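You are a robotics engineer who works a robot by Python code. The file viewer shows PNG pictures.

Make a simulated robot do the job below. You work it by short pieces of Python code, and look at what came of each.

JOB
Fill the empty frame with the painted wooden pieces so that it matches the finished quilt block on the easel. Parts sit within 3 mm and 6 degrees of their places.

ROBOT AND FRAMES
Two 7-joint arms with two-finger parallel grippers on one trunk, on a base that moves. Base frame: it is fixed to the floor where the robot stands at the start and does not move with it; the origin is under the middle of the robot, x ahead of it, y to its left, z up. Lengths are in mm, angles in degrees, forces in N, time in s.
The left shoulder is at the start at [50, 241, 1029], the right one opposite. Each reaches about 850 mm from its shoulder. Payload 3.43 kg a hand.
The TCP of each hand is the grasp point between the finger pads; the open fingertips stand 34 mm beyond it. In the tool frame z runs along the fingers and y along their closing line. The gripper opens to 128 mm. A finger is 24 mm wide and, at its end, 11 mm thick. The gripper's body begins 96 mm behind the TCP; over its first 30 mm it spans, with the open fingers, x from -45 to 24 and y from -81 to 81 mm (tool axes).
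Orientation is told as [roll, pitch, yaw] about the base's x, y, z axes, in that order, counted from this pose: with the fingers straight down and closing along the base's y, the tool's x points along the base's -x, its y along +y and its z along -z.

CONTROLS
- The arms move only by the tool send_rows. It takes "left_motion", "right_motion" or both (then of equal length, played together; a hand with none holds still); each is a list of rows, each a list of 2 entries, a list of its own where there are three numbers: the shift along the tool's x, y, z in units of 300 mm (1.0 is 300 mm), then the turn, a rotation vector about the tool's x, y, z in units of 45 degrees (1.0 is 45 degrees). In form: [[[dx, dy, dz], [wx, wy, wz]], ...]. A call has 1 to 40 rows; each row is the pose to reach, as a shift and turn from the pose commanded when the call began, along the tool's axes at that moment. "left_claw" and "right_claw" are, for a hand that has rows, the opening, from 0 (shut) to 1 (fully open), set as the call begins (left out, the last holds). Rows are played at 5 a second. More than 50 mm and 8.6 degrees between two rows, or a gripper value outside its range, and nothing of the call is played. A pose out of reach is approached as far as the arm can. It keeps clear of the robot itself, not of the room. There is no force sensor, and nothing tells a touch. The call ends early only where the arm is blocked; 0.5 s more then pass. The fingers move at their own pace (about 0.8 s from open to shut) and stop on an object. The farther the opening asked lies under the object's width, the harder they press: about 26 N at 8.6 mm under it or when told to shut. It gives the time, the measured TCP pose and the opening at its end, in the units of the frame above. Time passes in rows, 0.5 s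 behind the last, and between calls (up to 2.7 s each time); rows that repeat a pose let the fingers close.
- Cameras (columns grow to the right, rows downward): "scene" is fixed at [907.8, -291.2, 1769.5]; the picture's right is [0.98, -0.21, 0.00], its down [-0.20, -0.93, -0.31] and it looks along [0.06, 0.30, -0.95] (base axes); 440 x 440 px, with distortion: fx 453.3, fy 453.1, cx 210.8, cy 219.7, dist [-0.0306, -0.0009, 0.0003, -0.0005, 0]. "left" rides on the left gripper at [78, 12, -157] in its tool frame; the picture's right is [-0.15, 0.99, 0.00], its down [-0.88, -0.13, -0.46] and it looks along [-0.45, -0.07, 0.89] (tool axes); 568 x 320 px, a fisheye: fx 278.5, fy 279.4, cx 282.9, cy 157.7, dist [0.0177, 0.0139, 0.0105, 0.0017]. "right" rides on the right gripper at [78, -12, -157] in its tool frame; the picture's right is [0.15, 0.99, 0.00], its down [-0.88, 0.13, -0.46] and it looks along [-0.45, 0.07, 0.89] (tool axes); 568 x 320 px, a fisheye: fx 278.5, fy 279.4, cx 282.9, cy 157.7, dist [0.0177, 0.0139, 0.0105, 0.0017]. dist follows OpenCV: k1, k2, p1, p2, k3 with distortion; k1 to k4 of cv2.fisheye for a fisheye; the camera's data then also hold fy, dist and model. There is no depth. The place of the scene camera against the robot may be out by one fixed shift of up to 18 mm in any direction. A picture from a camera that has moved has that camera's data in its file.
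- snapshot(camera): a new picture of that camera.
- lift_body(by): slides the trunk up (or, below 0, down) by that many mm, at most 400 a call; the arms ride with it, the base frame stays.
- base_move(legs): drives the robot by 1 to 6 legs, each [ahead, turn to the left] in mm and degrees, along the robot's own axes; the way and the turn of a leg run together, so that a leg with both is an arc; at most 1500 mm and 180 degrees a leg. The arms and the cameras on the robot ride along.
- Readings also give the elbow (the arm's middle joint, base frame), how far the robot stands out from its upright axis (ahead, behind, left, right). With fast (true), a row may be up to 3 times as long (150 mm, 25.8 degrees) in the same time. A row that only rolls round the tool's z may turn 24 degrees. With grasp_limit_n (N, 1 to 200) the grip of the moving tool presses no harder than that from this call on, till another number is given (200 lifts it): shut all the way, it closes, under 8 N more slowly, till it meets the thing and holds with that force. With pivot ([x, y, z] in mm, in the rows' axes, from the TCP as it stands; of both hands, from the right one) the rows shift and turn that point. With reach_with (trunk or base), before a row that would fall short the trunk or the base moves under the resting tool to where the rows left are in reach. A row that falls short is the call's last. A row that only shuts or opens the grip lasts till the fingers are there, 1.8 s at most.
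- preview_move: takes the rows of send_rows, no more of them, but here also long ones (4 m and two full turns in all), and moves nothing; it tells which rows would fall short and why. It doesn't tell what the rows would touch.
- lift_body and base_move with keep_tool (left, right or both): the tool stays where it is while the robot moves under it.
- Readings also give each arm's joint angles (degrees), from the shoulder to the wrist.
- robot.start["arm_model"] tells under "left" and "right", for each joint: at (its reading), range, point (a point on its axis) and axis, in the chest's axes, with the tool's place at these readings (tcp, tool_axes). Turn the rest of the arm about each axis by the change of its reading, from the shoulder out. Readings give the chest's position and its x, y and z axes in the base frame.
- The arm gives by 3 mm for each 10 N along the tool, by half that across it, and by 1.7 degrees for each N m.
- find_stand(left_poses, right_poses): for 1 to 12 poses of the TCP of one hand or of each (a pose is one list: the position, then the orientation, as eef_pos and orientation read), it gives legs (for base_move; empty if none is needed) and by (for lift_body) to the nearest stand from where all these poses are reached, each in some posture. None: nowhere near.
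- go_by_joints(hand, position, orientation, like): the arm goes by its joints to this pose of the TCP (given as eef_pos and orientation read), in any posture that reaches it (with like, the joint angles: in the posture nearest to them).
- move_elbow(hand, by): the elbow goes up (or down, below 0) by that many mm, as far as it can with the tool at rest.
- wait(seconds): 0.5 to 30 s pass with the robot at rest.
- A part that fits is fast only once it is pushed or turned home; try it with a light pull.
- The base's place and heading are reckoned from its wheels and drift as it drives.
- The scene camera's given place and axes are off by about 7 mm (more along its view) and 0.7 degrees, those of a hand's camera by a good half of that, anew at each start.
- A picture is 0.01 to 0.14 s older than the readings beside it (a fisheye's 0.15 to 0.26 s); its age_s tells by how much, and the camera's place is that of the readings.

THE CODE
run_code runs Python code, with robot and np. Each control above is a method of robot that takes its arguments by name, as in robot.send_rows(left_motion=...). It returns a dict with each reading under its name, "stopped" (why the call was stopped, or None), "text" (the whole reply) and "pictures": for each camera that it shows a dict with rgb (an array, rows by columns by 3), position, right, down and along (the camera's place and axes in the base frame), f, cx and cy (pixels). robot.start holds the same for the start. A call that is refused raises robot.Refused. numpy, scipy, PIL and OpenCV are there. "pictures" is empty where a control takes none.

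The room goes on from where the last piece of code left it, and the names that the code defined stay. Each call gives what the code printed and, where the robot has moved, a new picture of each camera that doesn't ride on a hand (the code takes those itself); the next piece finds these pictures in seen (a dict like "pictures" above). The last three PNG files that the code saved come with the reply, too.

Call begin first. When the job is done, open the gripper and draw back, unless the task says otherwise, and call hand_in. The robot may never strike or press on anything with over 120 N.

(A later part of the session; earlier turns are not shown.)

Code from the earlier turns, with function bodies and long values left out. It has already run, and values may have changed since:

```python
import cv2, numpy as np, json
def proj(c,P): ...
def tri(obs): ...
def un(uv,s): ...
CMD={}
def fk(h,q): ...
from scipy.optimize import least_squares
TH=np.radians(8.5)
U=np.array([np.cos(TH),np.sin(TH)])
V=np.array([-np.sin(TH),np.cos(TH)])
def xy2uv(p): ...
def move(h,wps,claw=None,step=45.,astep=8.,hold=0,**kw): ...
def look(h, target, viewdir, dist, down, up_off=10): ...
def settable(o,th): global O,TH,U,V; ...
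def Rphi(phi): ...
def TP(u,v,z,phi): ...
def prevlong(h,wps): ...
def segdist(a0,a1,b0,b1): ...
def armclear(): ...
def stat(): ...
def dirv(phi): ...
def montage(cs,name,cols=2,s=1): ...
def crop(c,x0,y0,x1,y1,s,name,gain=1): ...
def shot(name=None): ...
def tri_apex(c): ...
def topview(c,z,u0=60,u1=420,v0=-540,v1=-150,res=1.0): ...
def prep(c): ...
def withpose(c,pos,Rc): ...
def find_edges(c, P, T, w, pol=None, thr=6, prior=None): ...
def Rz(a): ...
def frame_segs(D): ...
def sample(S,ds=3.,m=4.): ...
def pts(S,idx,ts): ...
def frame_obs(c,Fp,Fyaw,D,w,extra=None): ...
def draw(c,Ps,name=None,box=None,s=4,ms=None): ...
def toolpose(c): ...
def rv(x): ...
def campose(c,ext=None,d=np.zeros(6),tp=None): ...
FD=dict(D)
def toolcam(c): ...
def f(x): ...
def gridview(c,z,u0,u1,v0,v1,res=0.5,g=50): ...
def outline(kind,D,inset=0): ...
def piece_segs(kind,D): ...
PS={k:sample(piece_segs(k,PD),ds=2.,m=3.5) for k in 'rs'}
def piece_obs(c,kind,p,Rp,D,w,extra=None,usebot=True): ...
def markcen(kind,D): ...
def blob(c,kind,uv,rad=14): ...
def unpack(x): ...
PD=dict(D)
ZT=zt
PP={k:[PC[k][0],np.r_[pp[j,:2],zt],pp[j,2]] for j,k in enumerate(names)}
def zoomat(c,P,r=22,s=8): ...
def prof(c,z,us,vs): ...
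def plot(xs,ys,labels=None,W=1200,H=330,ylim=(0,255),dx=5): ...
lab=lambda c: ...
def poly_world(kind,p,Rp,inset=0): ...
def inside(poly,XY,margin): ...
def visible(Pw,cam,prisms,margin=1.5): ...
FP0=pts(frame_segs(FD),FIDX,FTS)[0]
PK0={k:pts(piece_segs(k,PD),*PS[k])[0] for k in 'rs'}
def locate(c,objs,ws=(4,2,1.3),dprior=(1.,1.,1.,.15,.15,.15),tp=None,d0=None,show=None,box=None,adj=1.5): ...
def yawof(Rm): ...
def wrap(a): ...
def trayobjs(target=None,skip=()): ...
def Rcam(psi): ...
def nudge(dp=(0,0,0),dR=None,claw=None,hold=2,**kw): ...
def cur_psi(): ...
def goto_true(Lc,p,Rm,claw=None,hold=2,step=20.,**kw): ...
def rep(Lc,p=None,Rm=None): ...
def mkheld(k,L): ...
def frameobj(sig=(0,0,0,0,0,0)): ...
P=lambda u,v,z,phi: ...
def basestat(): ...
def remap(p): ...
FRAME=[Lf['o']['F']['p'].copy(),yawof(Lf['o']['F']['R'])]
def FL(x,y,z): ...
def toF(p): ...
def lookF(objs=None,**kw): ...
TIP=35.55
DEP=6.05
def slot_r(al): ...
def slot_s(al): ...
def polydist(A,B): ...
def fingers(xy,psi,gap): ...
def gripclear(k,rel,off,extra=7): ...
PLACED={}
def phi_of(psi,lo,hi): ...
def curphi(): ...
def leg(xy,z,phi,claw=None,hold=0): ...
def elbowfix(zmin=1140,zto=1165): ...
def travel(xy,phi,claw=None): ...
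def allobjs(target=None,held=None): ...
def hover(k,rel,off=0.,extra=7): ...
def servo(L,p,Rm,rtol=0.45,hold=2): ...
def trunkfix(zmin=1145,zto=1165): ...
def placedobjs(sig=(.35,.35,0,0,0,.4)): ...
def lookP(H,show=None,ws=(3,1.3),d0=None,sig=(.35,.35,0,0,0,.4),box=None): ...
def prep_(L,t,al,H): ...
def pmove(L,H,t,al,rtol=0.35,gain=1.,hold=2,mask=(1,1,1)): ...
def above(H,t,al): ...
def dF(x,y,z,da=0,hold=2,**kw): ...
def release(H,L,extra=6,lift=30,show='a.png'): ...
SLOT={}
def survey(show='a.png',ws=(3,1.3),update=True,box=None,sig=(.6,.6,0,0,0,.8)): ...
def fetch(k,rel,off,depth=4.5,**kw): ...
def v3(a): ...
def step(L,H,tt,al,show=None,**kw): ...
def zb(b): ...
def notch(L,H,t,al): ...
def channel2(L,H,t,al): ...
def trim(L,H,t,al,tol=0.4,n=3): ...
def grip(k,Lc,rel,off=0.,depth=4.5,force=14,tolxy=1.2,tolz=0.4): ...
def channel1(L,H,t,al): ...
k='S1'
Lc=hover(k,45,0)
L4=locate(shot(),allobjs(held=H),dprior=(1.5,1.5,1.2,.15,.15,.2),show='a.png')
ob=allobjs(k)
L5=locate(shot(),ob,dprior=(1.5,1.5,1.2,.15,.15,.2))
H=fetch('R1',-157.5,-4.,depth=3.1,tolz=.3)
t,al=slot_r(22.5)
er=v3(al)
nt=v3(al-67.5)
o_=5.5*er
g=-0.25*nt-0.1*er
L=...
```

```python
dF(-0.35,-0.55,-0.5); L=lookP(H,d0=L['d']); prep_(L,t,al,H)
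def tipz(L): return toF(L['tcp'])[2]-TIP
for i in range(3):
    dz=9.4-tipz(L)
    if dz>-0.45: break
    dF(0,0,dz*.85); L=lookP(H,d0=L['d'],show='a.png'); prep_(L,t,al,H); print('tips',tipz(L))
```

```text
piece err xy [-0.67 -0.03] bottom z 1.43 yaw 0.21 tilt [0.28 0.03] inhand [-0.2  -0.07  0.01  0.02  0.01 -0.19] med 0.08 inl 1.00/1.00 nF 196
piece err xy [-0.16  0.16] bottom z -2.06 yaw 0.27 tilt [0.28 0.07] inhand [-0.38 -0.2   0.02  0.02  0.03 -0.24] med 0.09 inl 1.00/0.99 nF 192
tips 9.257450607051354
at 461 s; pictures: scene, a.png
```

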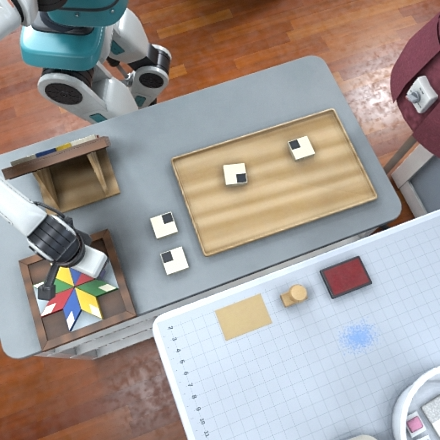

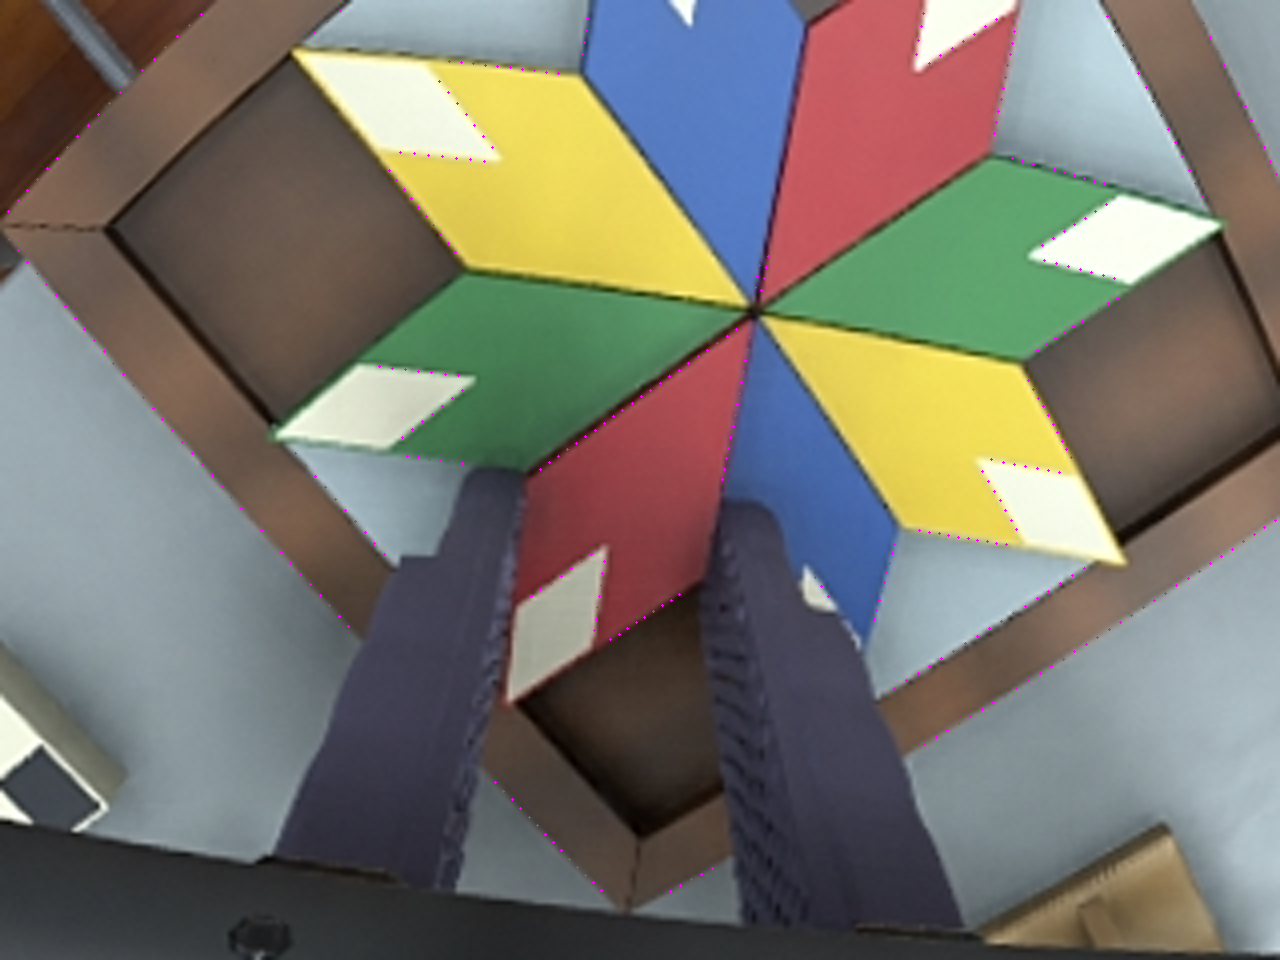

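```python
L=release(H,L,extra=5,show='c.png')
def multiview(poses):
    cs=[]
    for x,y,z,phi in poses:
        p=FL(x,y,0); 
        if CMD['right'][0][2]<z-1: move('right',[(np.r_[CMD['right'][0][:2],z],CMD['right'][1])],step=25,claw=1)
        leg(p[:2],z,phi,claw=1,hold=3); cs.append(shot()); assert min(armclear())>120
    return cs
def jointfit(cs,tilt=True):
    nm=list(PLACED); tps=[toolpose(c) for c in cs]; n=len(nm)
    x=np.zeros(6*n+6*len(cs))
    for i,c in enumerate(cs):
        x[6*n+6*i:6*n+6*i+6]=locate(c,{'F':frameobj(),**placedobjs()},ws=(4,2),dprior=(1.5,1.5,1.5,.12,.12,.2))['d']
    def po(x): return [(FL(*(PLACED[k][1]+x[6*j:6*j+3])),Rz(FRAME[1])@rv(x[6*j+3:6*j+6])@Rz(PLACED[k][2])) for j,k in enumerate(nm)]
    sig=np.r_[np.tile([2,2,4,2 if tilt else .01,2 if tilt else .01,3],n),np.tile([1.5,1.5,1.5,.12,.12,.2],len(cs))]
    for w in (3,1.5,1.2):
        P_=po(x); obs=[]
        pr=[(poly_world(PLACED[k][0],*P_[j]),P_[j][0][2]-PD['t'],P_[j][0][2]) for j,k in enumerate(nm)]
        for i,c in enumerate(cs):
            cc=campose(c,None,x[6*n+6*i:6*n+6*i+6],tps[i])
            o=[piece_obs(cc,PLACED[k][0],*P_[j],PD,w,lambda Pw:visible(Pw,cc['position'],pr[:j]+pr[j+1:],1.5),usebot=False) for j,k in enumerate(nm)]
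            o.append(frame_obs(cc,FRAME[0],FRAME[1],FD,w,lambda Pw:visible(Pw,cc['position'],pr,2.0))); obs.append(o)
        FW=FP0@Rz(FRAME[1]).T+FRAME[0]
        def raw(x):
            P_=po(x); W=[PK0[PLACED[k][0]]@P_[j][1].T+P_[j][0] for j,k in enumerate(nm)]+[FW]; out=[]
            for i,c in enumerate(cs):
                P=np.concatenate([W[j][o[0]] for j,o in enumerate(obs[i])]); m=np.concatenate([o[1] for o in obs[i]]); nn=np.concatenate([o[2] for o in obs[i]])
                out.append(((proj(campose(c,None,x[6*n+6*i:6*n+6*i+6],tps[i]),P)-m)*nn).sum(1))
            return np.concatenate(out)
        def res(x):
            e=raw(x); sg=.22*w; return np.r_[np.sign(e)*np.sqrt(np.log1p((e/sg)**2))*sg/.4,x/sig]
        s=least_squares(res,x,max_nfev=8,x_scale=sig.clip(.1,1)); x=s.x
    sd=np.sqrt(np.diag(np.linalg.inv(s.jac.T@s.jac))); print('median residual',np.median(np.abs(raw(x))))
    out={}
    for j,k in enumerate(nm):
        p=PLACED[k][1]+x[6*j:6*j+3]; a=PLACED[k][2]+x[6*j+5]; t_,al_=SLOT[k]; out[k]=(p,a)
        print(k,'err xy',(p-t_)[:2],'top z %.2f +-%.2f'%(p[2],sd[6*j+2]),'tilt',x[6*j+3:6*j+5],'yaw %.2f'%wrap(a-al_),'n',sum(len(o[j][0]) for o in obs))
    return out
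cs=multiview([(0,-10,845,-90),(-10,0,845,-180),(10,0,845,0),(0,10,845,80)])
J=jointfit(cs); montage(cs,'a.png',s=1.4)
```

```text
med 0.10 F n 199 inl 1.00 d [ 0.75  0.7  -0.15  0.03  0.   -0.06]
B1 err [-0.32  0.31] yaw -0.04 n 15 inl 1.00 sd [0.17 0.25 0.54]
Y1 err [-0.29  0.67] yaw 0.02 n 34 inl 1.00 sd [0.14 0.17 0.44]
G2 err [-0.03  0.49] yaw 0.16 n 34 inl 0.94 sd [0.22 0.14 0.48]
R2 err [-0.46  0.39] yaw 0.09 n 22 inl 1.00 sd [0.18 0.22 0.54]
B2 err [-0.27 -0.21] yaw 0.16 n 24 inl 0.92 sd [0.2  0.32 0.39]
Y2 err [-0.29  0.24] yaw -0.13 n 34 inl 1.00 sd [0.15 0.17 0.42]
G1 err [0.2  0.16] yaw 0.00 n 24 inl 1.00 sd [0.21 0.18 0.53]
R1 err [-0.19  0.2 ] yaw 0.29 n 38 inl 0.89 sd [0.19 0.15 0.23]
median residual 0.12133765846617708
B1 err xy [-0.27 -0.06] top z 9.03 +-0.33 tilt [-0.18 -0.11] yaw 0.27 n 116
Y1 err xy [-0.2   0.24] top z 9.16 +-0.32 tilt [-0.17 -0.  ] yaw -0.17 n 116
G2 err xy [-0.33  0.32] top z 8.88 +-0.31 tilt [-1.2   0.33] yaw 0.37 n 126
R2 err xy [-0.08  0.26] top z 8.75 +-0.33 tilt [ 0.13 -0.17] yaw 0.20 n 116
B2 err xy [-0.35  0.13] top z 8.69 +-0.31 tilt [-0.99 -0.23] yaw -0.17 n 126
Y2 err xy [-0.24 -0.04] top z 8.85 +-0.33 tilt [ 0.45 -0.65] yaw 0.03 n 116
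G1 err xy [-0.05  0.13] top z 8.66 +-0.30 tilt [-0.71 -0.25] yaw 0.04 n 123
R1 err xy [-0.58  0.09] top z 8.92 +-0.33 tilt [0.62 0.48] yaw -0.02 n 116
at 479 s; pictures: scene, c.png, a.png
```

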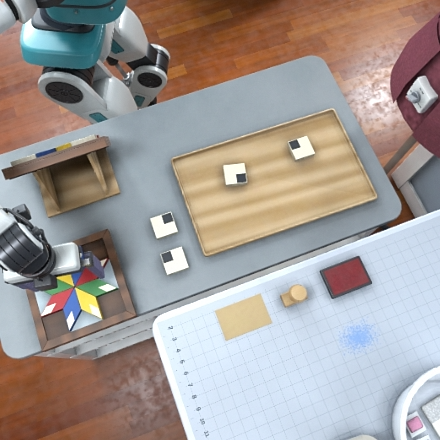

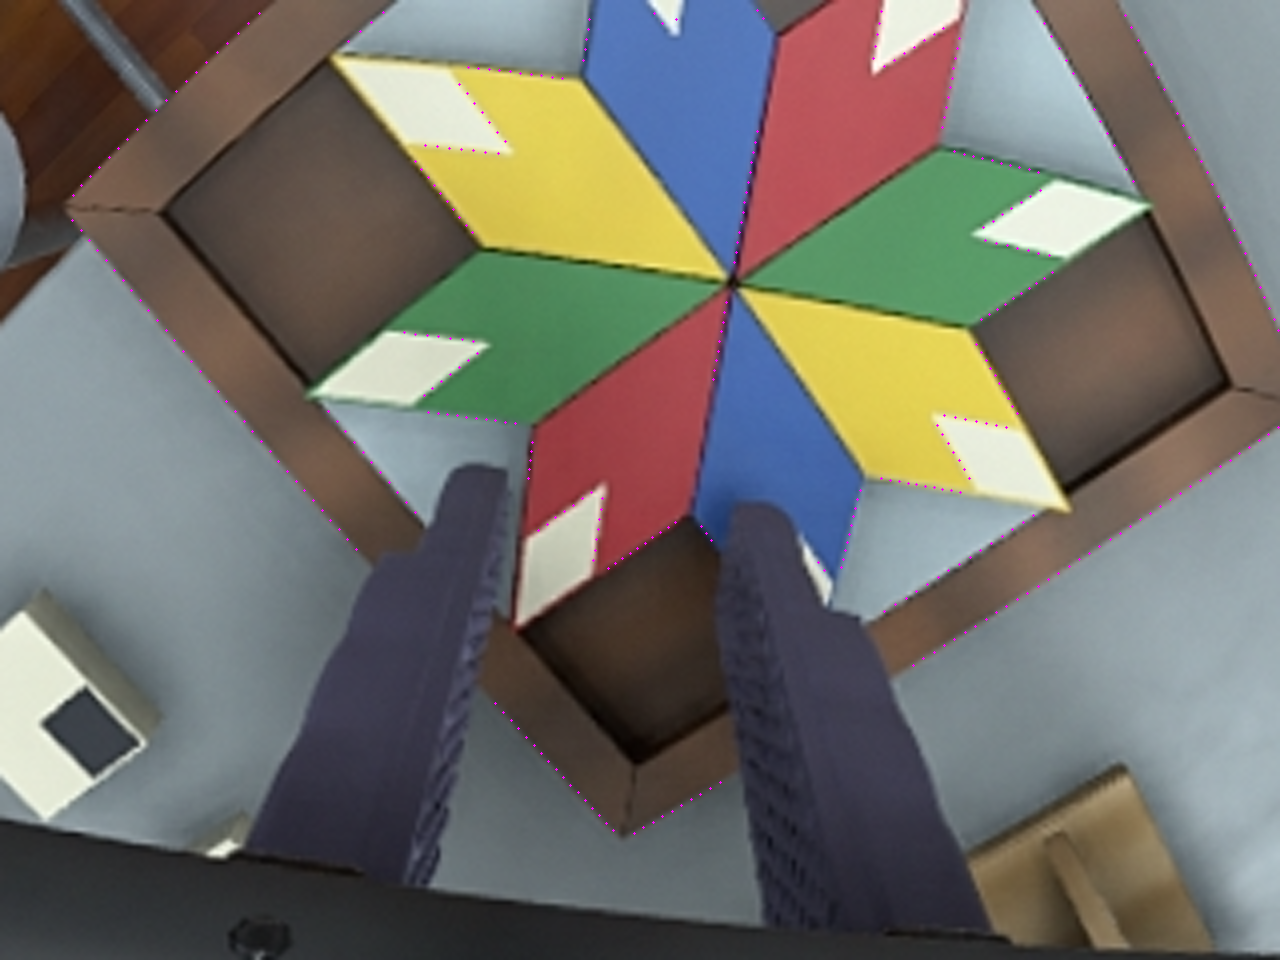

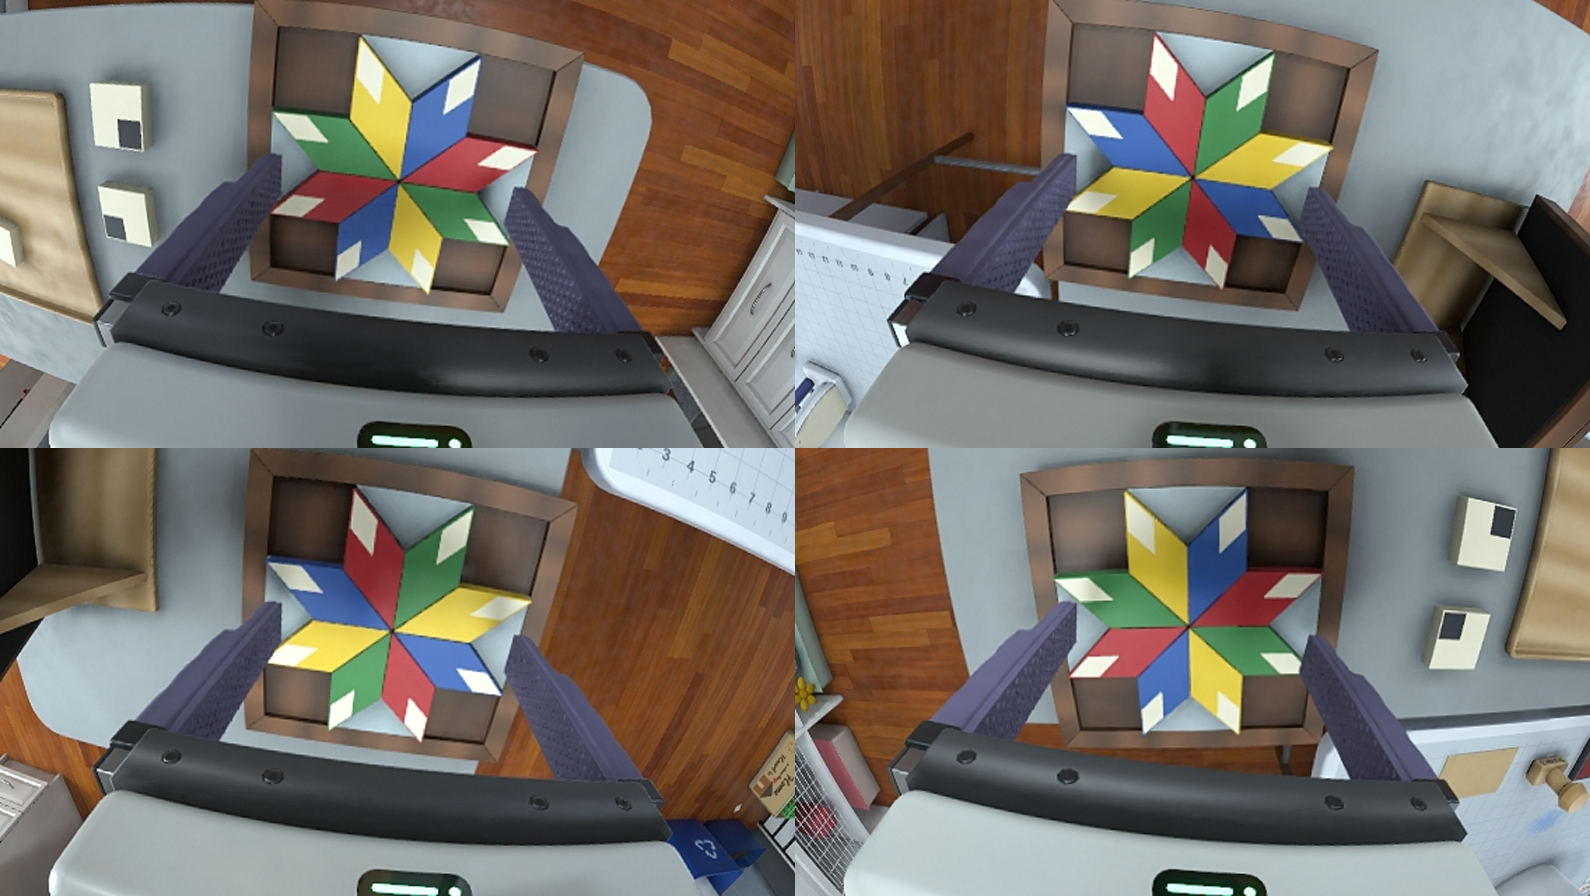

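```python
PD['t']=14.9; ZS=PD['t']-DEP
PK0={k:pts(piece_segs(k,PD),*PS[k])[0] for k in 'rs'}
for k,(p,a) in J.items(): PLACED[k]=[PLACED[k][0],np.r_[p[:2],ZS],a]; SLOT[k][0][2]=ZS
H=fetch('S3',-135,0.,depth=3.1,tolz=.3)
t,al=slot_s(135); SLOT['S3']=(t,al)
L=above(H,t+[0,0,18],al)
```

```text
uvz [ 405.8 -326.5] 801.6 ori [-0.1, -0.3, 99.1] err [ 2.3  -1.08  0.05] gap 59.2 q [79.5, 104.9, -105.9, 107.2, -95.3, 64.3, 68.8] elbow z 1172.2 clear [204, 164] chest [826.5, 653.3, 1163.9] [826.6, 654.5, -15.4]
med 0.13 n 270 sd [0.22 0.26 0.26]
[-0.65 -0.81 -1.13 -0.01  0.14  0.15] [-0.22  0.22  0.    0.    0.   -0.1 ] 1.0
med 0.14 n 252 sd [0.22 0.25 0.25] err [ 0.13 -0.72 -0.56] rot [0.22 0.01 0.31]
med 0.16 n 248 sd [0.22 0.25 0.25] err [ 0.21 -0.71  1.95] rot [ 0.19 -0.1   0.31]
med 0.12 n 241 sd [0.21 0.25 0.24] err [ 0.35 -0.64  0.28] rot [ 0.2  -0.08  0.3 ]
gap 50.7 in hand [-0.53 -0.31 32.61] -135.10579692715282 depth 2.9404292093510946
med 0.12 n 275 sd [0.22 0.26 0.35]
after lift [-0.11 -0.03  0.01 -0.07  0.11  0.02] 1.0 50.7
uvz [ 111.13 -329.44] 829.8 ori [0.1, 0.0, -169.9] err [-0.27 -0.44  0.59] gap 50.7 q [83.6, 138.7, -108.5, 91.6, -85.5, 67.1, -74.1] elbow z 1180.3 clear [251, 159] chest [825.2, 654.0, 1162.8] [826.6, 654.6, -15.4]
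piece err xy [ 0.3  -0.07] bottom z 20.54 yaw -0.18 tilt [-0.14  0.21] inhand [ 0.16 -0.05 -0.04  0.   -0.07 -0.11] med 0.10 inl 0.87/0.98 nF 159
d [ 0.54  0.55 -0.09 -0.02  0.02 -0.12]
at 497 s; pictures: scene, b.png, a.png
```

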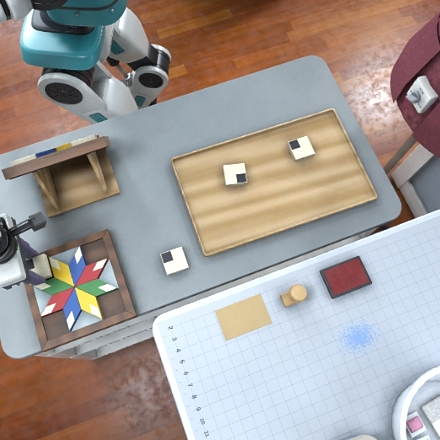

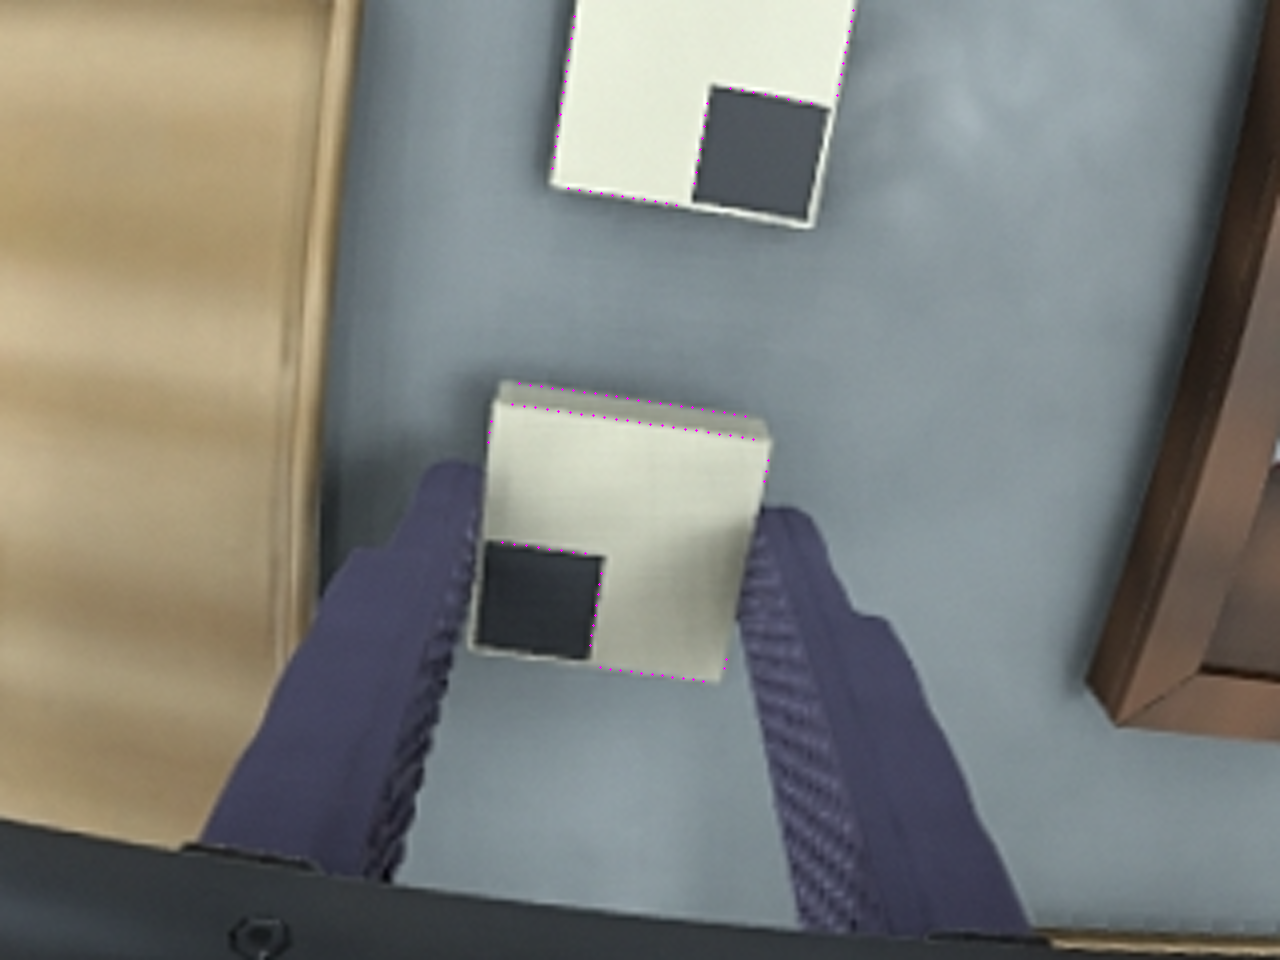

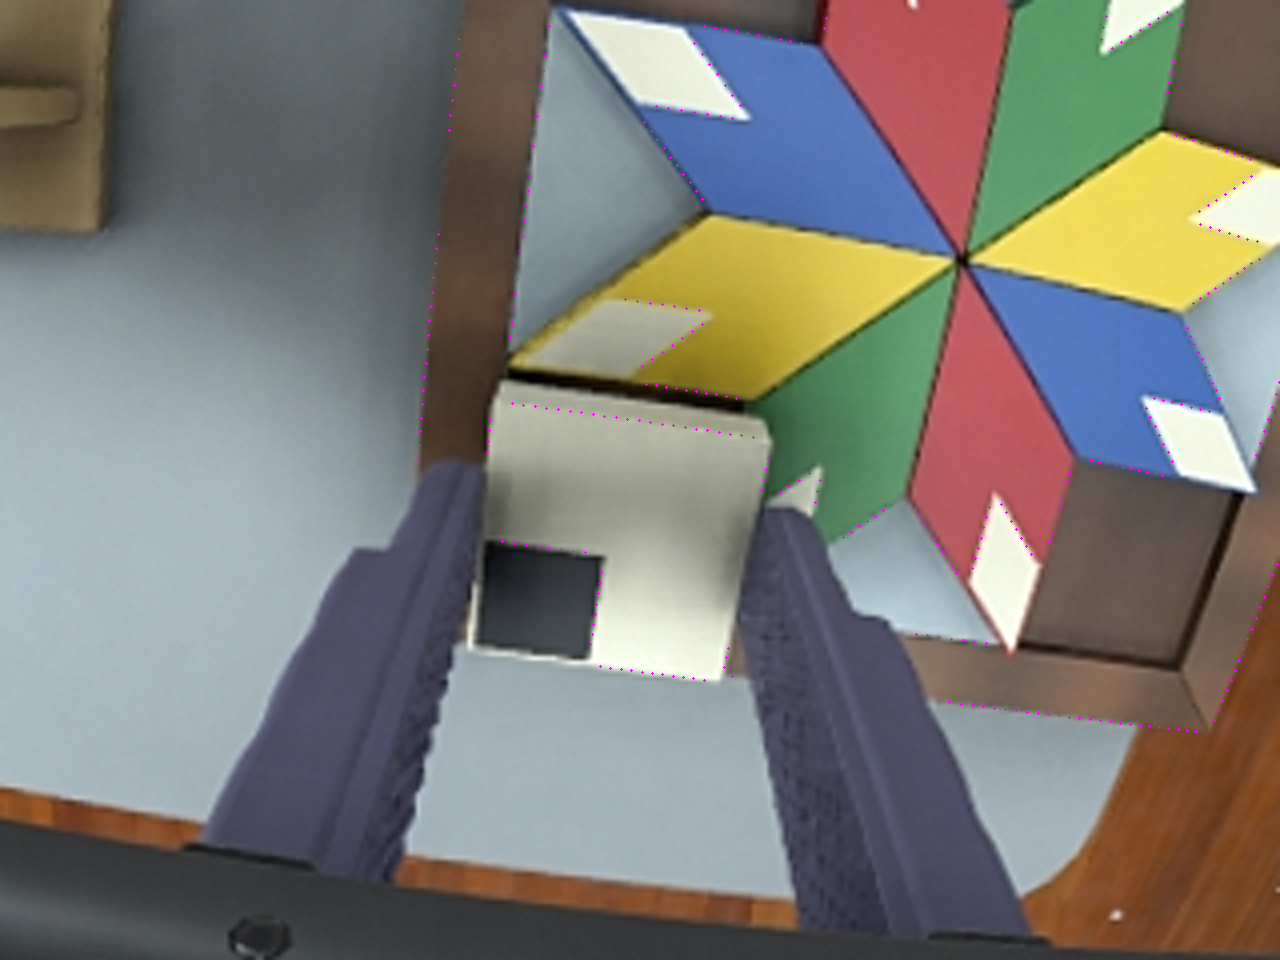

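```python
def corner1(L,H,t,al,push=0.4):
    sg=np.r_[np.sign(dirv(al)),0]; o_=2.3*sg
    for i in range(3):
        L=step(L,H,t+o_+zb(12),al,gain=1 if i==0 else .6,rtol=.3)
        if np.linalg.norm((L['pp']-t-o_)[:2])<1.0 and abs(wrap(L['pa']-al))<.35: break
    L=step(L,H,t+o_+zb(2.4),al,rtol=.35,mask=(.6,.6,1))
    assert L['pp'][2]-PD['t']<4
    L=step(L,H,t+0.7*sg+zb(1.7),al,rtol=.45)
    for i in range(5):
        e=((L['pp']-t)*sg)[:2]; print('  outward',e)
        if e.max()<-0.1: break
        m=np.r_[np.where(e>-0.1,1.,0.),.3]
        L=step(L,H,t-push*sg+zb(1.5),al,rtol=.6,gain=.75,mask=m,show='a.png')
    for kk in PLACED: print(kk,L['o'][kk]['e'][[0,1,5]],end='; ')
    return L
def corner2(L,H,t,al,ztip=9.6):
    for i in range(3):
        dz=ztip-tipz(L)
        if dz>-0.45: break
        z0=tipz(L); dF(0,0,dz*.85); L=lookP(H,d0=L['d'],show='b.png'); prep_(L,t,al,H); print('tips',tipz(L),'lag',tipz(L)-z0-dz*.85)
        if tipz(L)-z0-dz*.85>1.2: print('CAUGHT?'); break
    Lh=lookP({**H,'sig':np.array([.7,.7,.7,1.5,1.5,1.]),'bot':False},d0=L['d']); print('free in-hand fit',Lh['o'][H['name']]['e'])
    return L
L=corner1(L,H,t,al)
```

```text
piece err xy [-1.59  1.87] bottom z 11.28 yaw -0.19 tilt [-0.18  0.17] inhand [ 0.12 -0.03 -0.03  0.   -0.04 -0.06] med 0.10 inl 0.93/0.99 nF 161
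piece err xy [-0.71  1.45] bottom z 3.08 yaw -0.27 tilt [-0.14  0.2 ] inhand [ 0.04 -0.03 -0.04 -0.   -0.06  0.03] med 0.11 inl 0.98/0.99 nF 181
piece err xy [-1.51  0.77] bottom z 1.29 yaw -0.32 tilt [-0.19  0.15] inhand [ 0.04 -0.05 -0.03  0.   -0.04  0.04] med 0.11 inl 1.00/0.97 nF 183
  outward [1.51 0.77]
piece err xy [-0.05  0.11] bottom z 1.08 yaw -0.25 tilt [-0.17  0.2 ] inhand [ 0.06 -0.02 -0.04 -0.   -0.06 -0.01] med 0.11 inl 0.97/0.99 nF 181
  outward [0.05 0.11]
piece err xy [ 0.44 -0.8 ] bottom z 0.96 yaw -0.21 tilt [-0.18  0.13] inhand [ 0.07 -0.03 -0.03 -0.   -0.05  0.  ] med 0.11 inl 0.97/0.99 nF 177
  outward [-0.44 -0.8 ]
B1 [ 0.   -0.29 -0.01]; Y1 [ 0.13 -0.   -0.02]; G2 [-0.06 -0.35  0.03]; R2 [-0.09 -0.19  0.23]; B2 [ 0.08 -0.13 -0.14]; Y2 [-0.02  0.06 -0.08]; G1 [-0.15  0.03 -0.01]; R1 [ 0.03 -0.14  0.01];
at 501 s; pictures: scene, a.png
```

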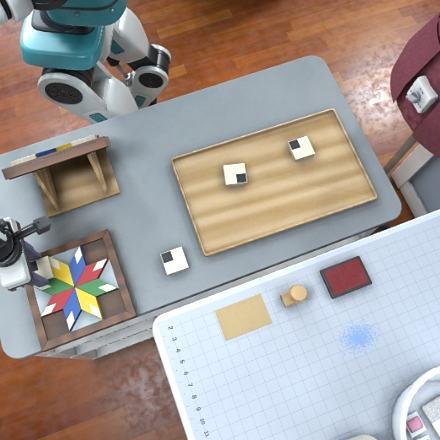

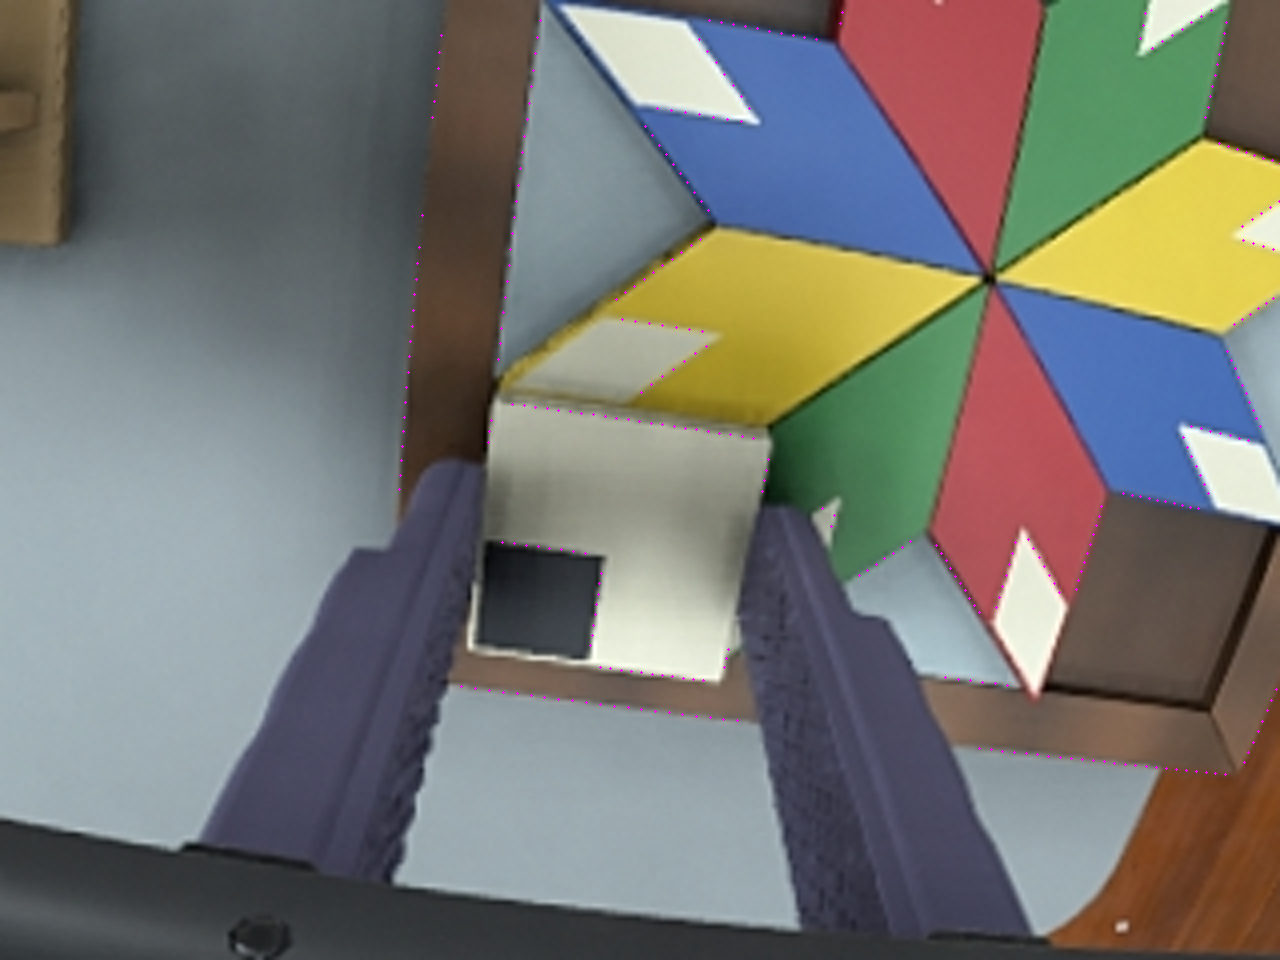

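```python
L=corner2(L,H,t,al)
```

```text
piece err xy [ 0.37 -0.83] bottom z -1.89 yaw -0.18 tilt [-0.23  0.22] inhand [ 0.06 -0.04 -0.04 -0.   -0.06 -0.04] med 0.10 inl 0.93/0.99 nF 178
tips 10.032311097602431 lag -0.061183639449501115
free in-hand fit [ 0.15 -0.04 -0.32  0.36 -0.46  0.02]
at 502 s; pictures: scene, b.png
```

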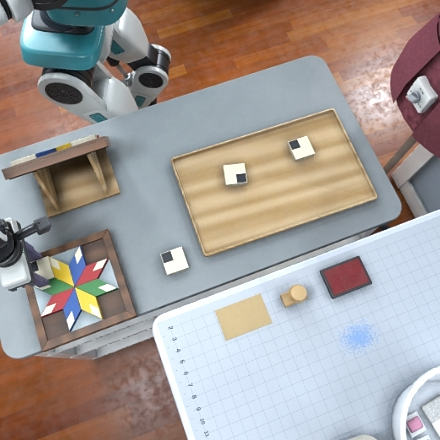

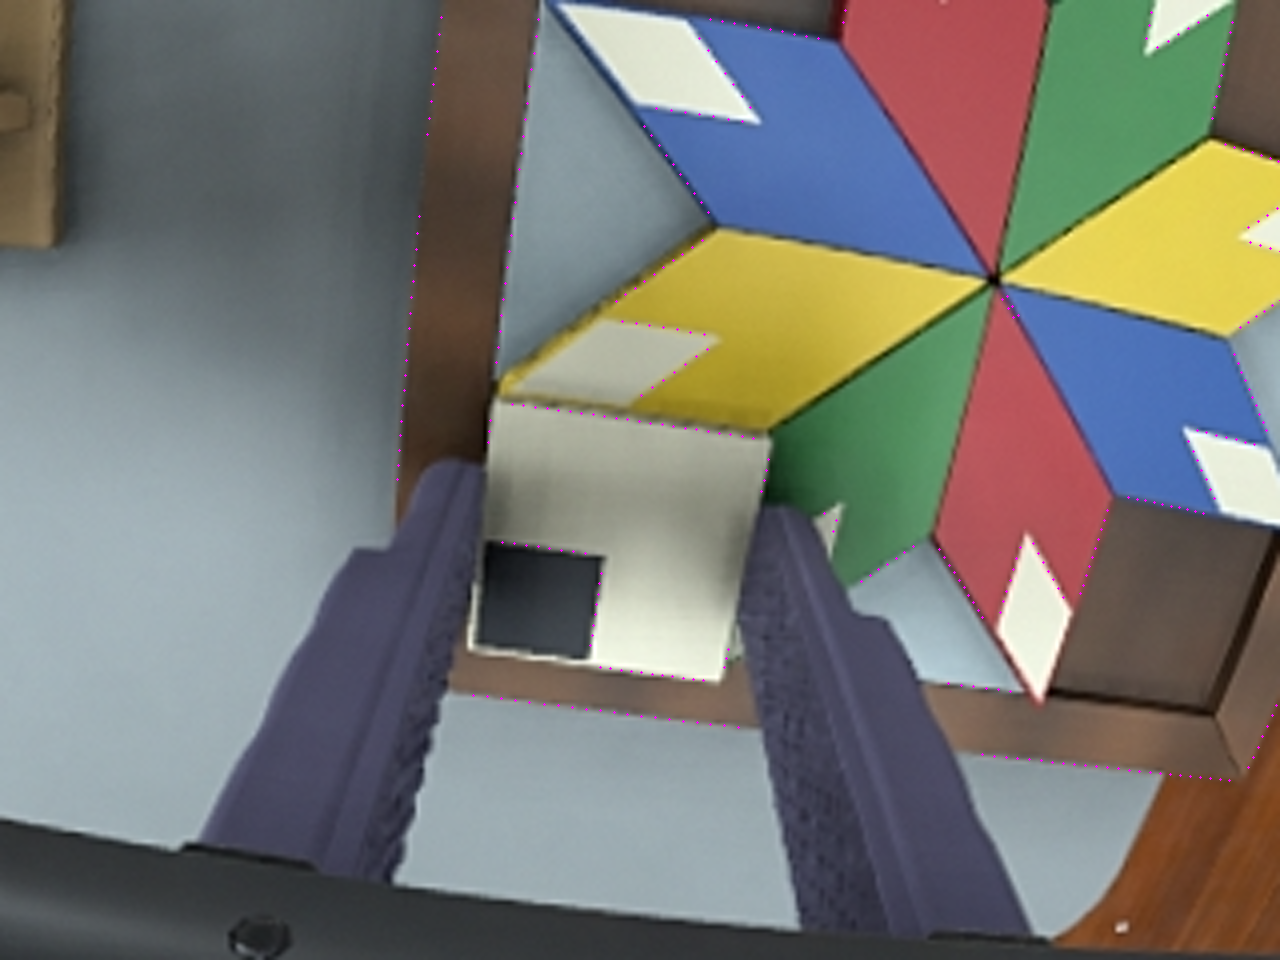

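```python
L=release(H,L,extra=5,show='c.png')
ob=[(campose(cs[2]),un((582,462-448),1.4)),(campose(cs[3]),un((1322-795,735-448),1.4)),(campose(cs[1]),un((1035-795,268),1.4))]
p_,e_=tri(ob); print('other table corner',xy2uv(p_),p_[2],e_)
assert p_[2]<870
H=fetch('S4',-135,0.,depth=3.1,tolz=.3)
t,al=slot_s(315); SLOT['S4']=(t,al)
L=above(H,t+[0,0,18],al)
```

```text
med 0.10 F n 179 inl 0.99 d [ 0.67  0.61 -0.87 -0.06  0.02 -0.14]
B1 err [-0.46 -0.01] yaw -0.24 n 34 inl 0.71 sd [0.19 0.22 0.49]
Y1 err [-0.03  0.1 ] yaw -0.21 n 14 inl 1.00 sd [0.24 0.23 0.63]
G2 err [-0.13 -0.57] yaw 0.06 n 17 inl 1.00 sd [0.28 0.21 0.6 ]
R2 err [-0.19  0.07] yaw 0.39 n 44 inl 0.73 sd [0.2  0.17 0.29]
B2 err [-0.24 -0.15] yaw -0.81 n 49 inl 1.00 sd [0.14 0.18 0.21]
Y2 err [-0.3   0.08] yaw -0.12 n 34 inl 1.00 sd [0.17 0.19 0.46]
G1 err [-0.32  0.24] yaw -0.04 n 20 inl 1.00 sd [0.27 0.16 0.59]
R1 err [-0.58 -0.01] yaw -0.03 n 2 inl 1.00 sd [0.59 0.27 0.8 ]
S3 err [ 0.31 -0.77] yaw -0.21 n 38 inl 1.00 sd [0.14 0.12 0.27]
other table corner [ 306.37 -526.33] 710.9592101131244 [8.486738932282726, 6.302580405610768, 1.2134783010949033]
uvz [ 398.99 -414.77] 802.6 ori [0.1, 0.0, -171.2] err [ 1.49 -0.84  1.08] gap 58.9 q [75.9, 96.7, -101.3, 84.7, -85.8, 64.9, -37.4] elbow z 1163.9 clear [198, 196] chest [825.4, 653.1, 1162.4] [826.6, 654.6, -15.4]
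med 0.12 n 100 sd [1.2  1.2  0.42]
[ 0.34 -0.53 -0.64 -0.01 -0.03  0.  ] [-0.6   0.95  0.    0.    0.   -0.15] 0.99
med 0.14 n 104 sd [1.2  1.2  0.36] err [-0.12  0.24  0.85] rot [-0.06 -0.06  0.03]
med 0.15 n 103 sd [1.2  1.2  0.35] err [ 0.18 -1.04  0.31] rot [-0.09 -0.12  0.09]
med 0.13 n 98 sd [1.2  1.2  0.35] err [ 0.43 -0.05  0.31] rot [-0.05 -0.15  0.07]
med 0.10 n 93 sd [1.2  1.2  0.36] err [-1.74  0.45 -0.44] rot [-0.1  -0.12  0.08]
med 0.13 n 97 sd [1.2  1.2  0.35] err [-0.4   0.09 -0.29] rot [-0.11 -0.12  0.04]
gap 50.7 in hand [-0.19 -0.3  32.08] -135.39843426093285 depth 3.471730676292289
med 0.19 n 76 sd [1. 1. 1.]
after lift [ 0.13 -0.14  0.05  0.19 -0.91 -0.19] 0.8947368421052632 50.6
uvz [ 237.74 -456.46] 828.5 ori [-0.1, -0.1, 10.2] err [ 2.71 -1.08 -0.18] gap 50.6 q [77.4, 108.7, -103.9, 70.4, -76.7, 67.2, 113.1] elbow z 1174.2 clear [209, 202] chest [827.0, 653.5, 1162.7] [826.6, 654.6, -15.4]
piece err xy [ 2.53 -0.03] bottom z 19.84 yaw 0.15 tilt [-0.08  0.26] inhand [ 0.01  0.06 -0.03 -0.   -0.03  0.01] med 0.09 inl 1.00/0.98 nF 165
d [-0.14  0.18 -0.3  -0.06  0.08 -0.09]
at 524 s; pictures: scene, c.png, b.png, a.png
```

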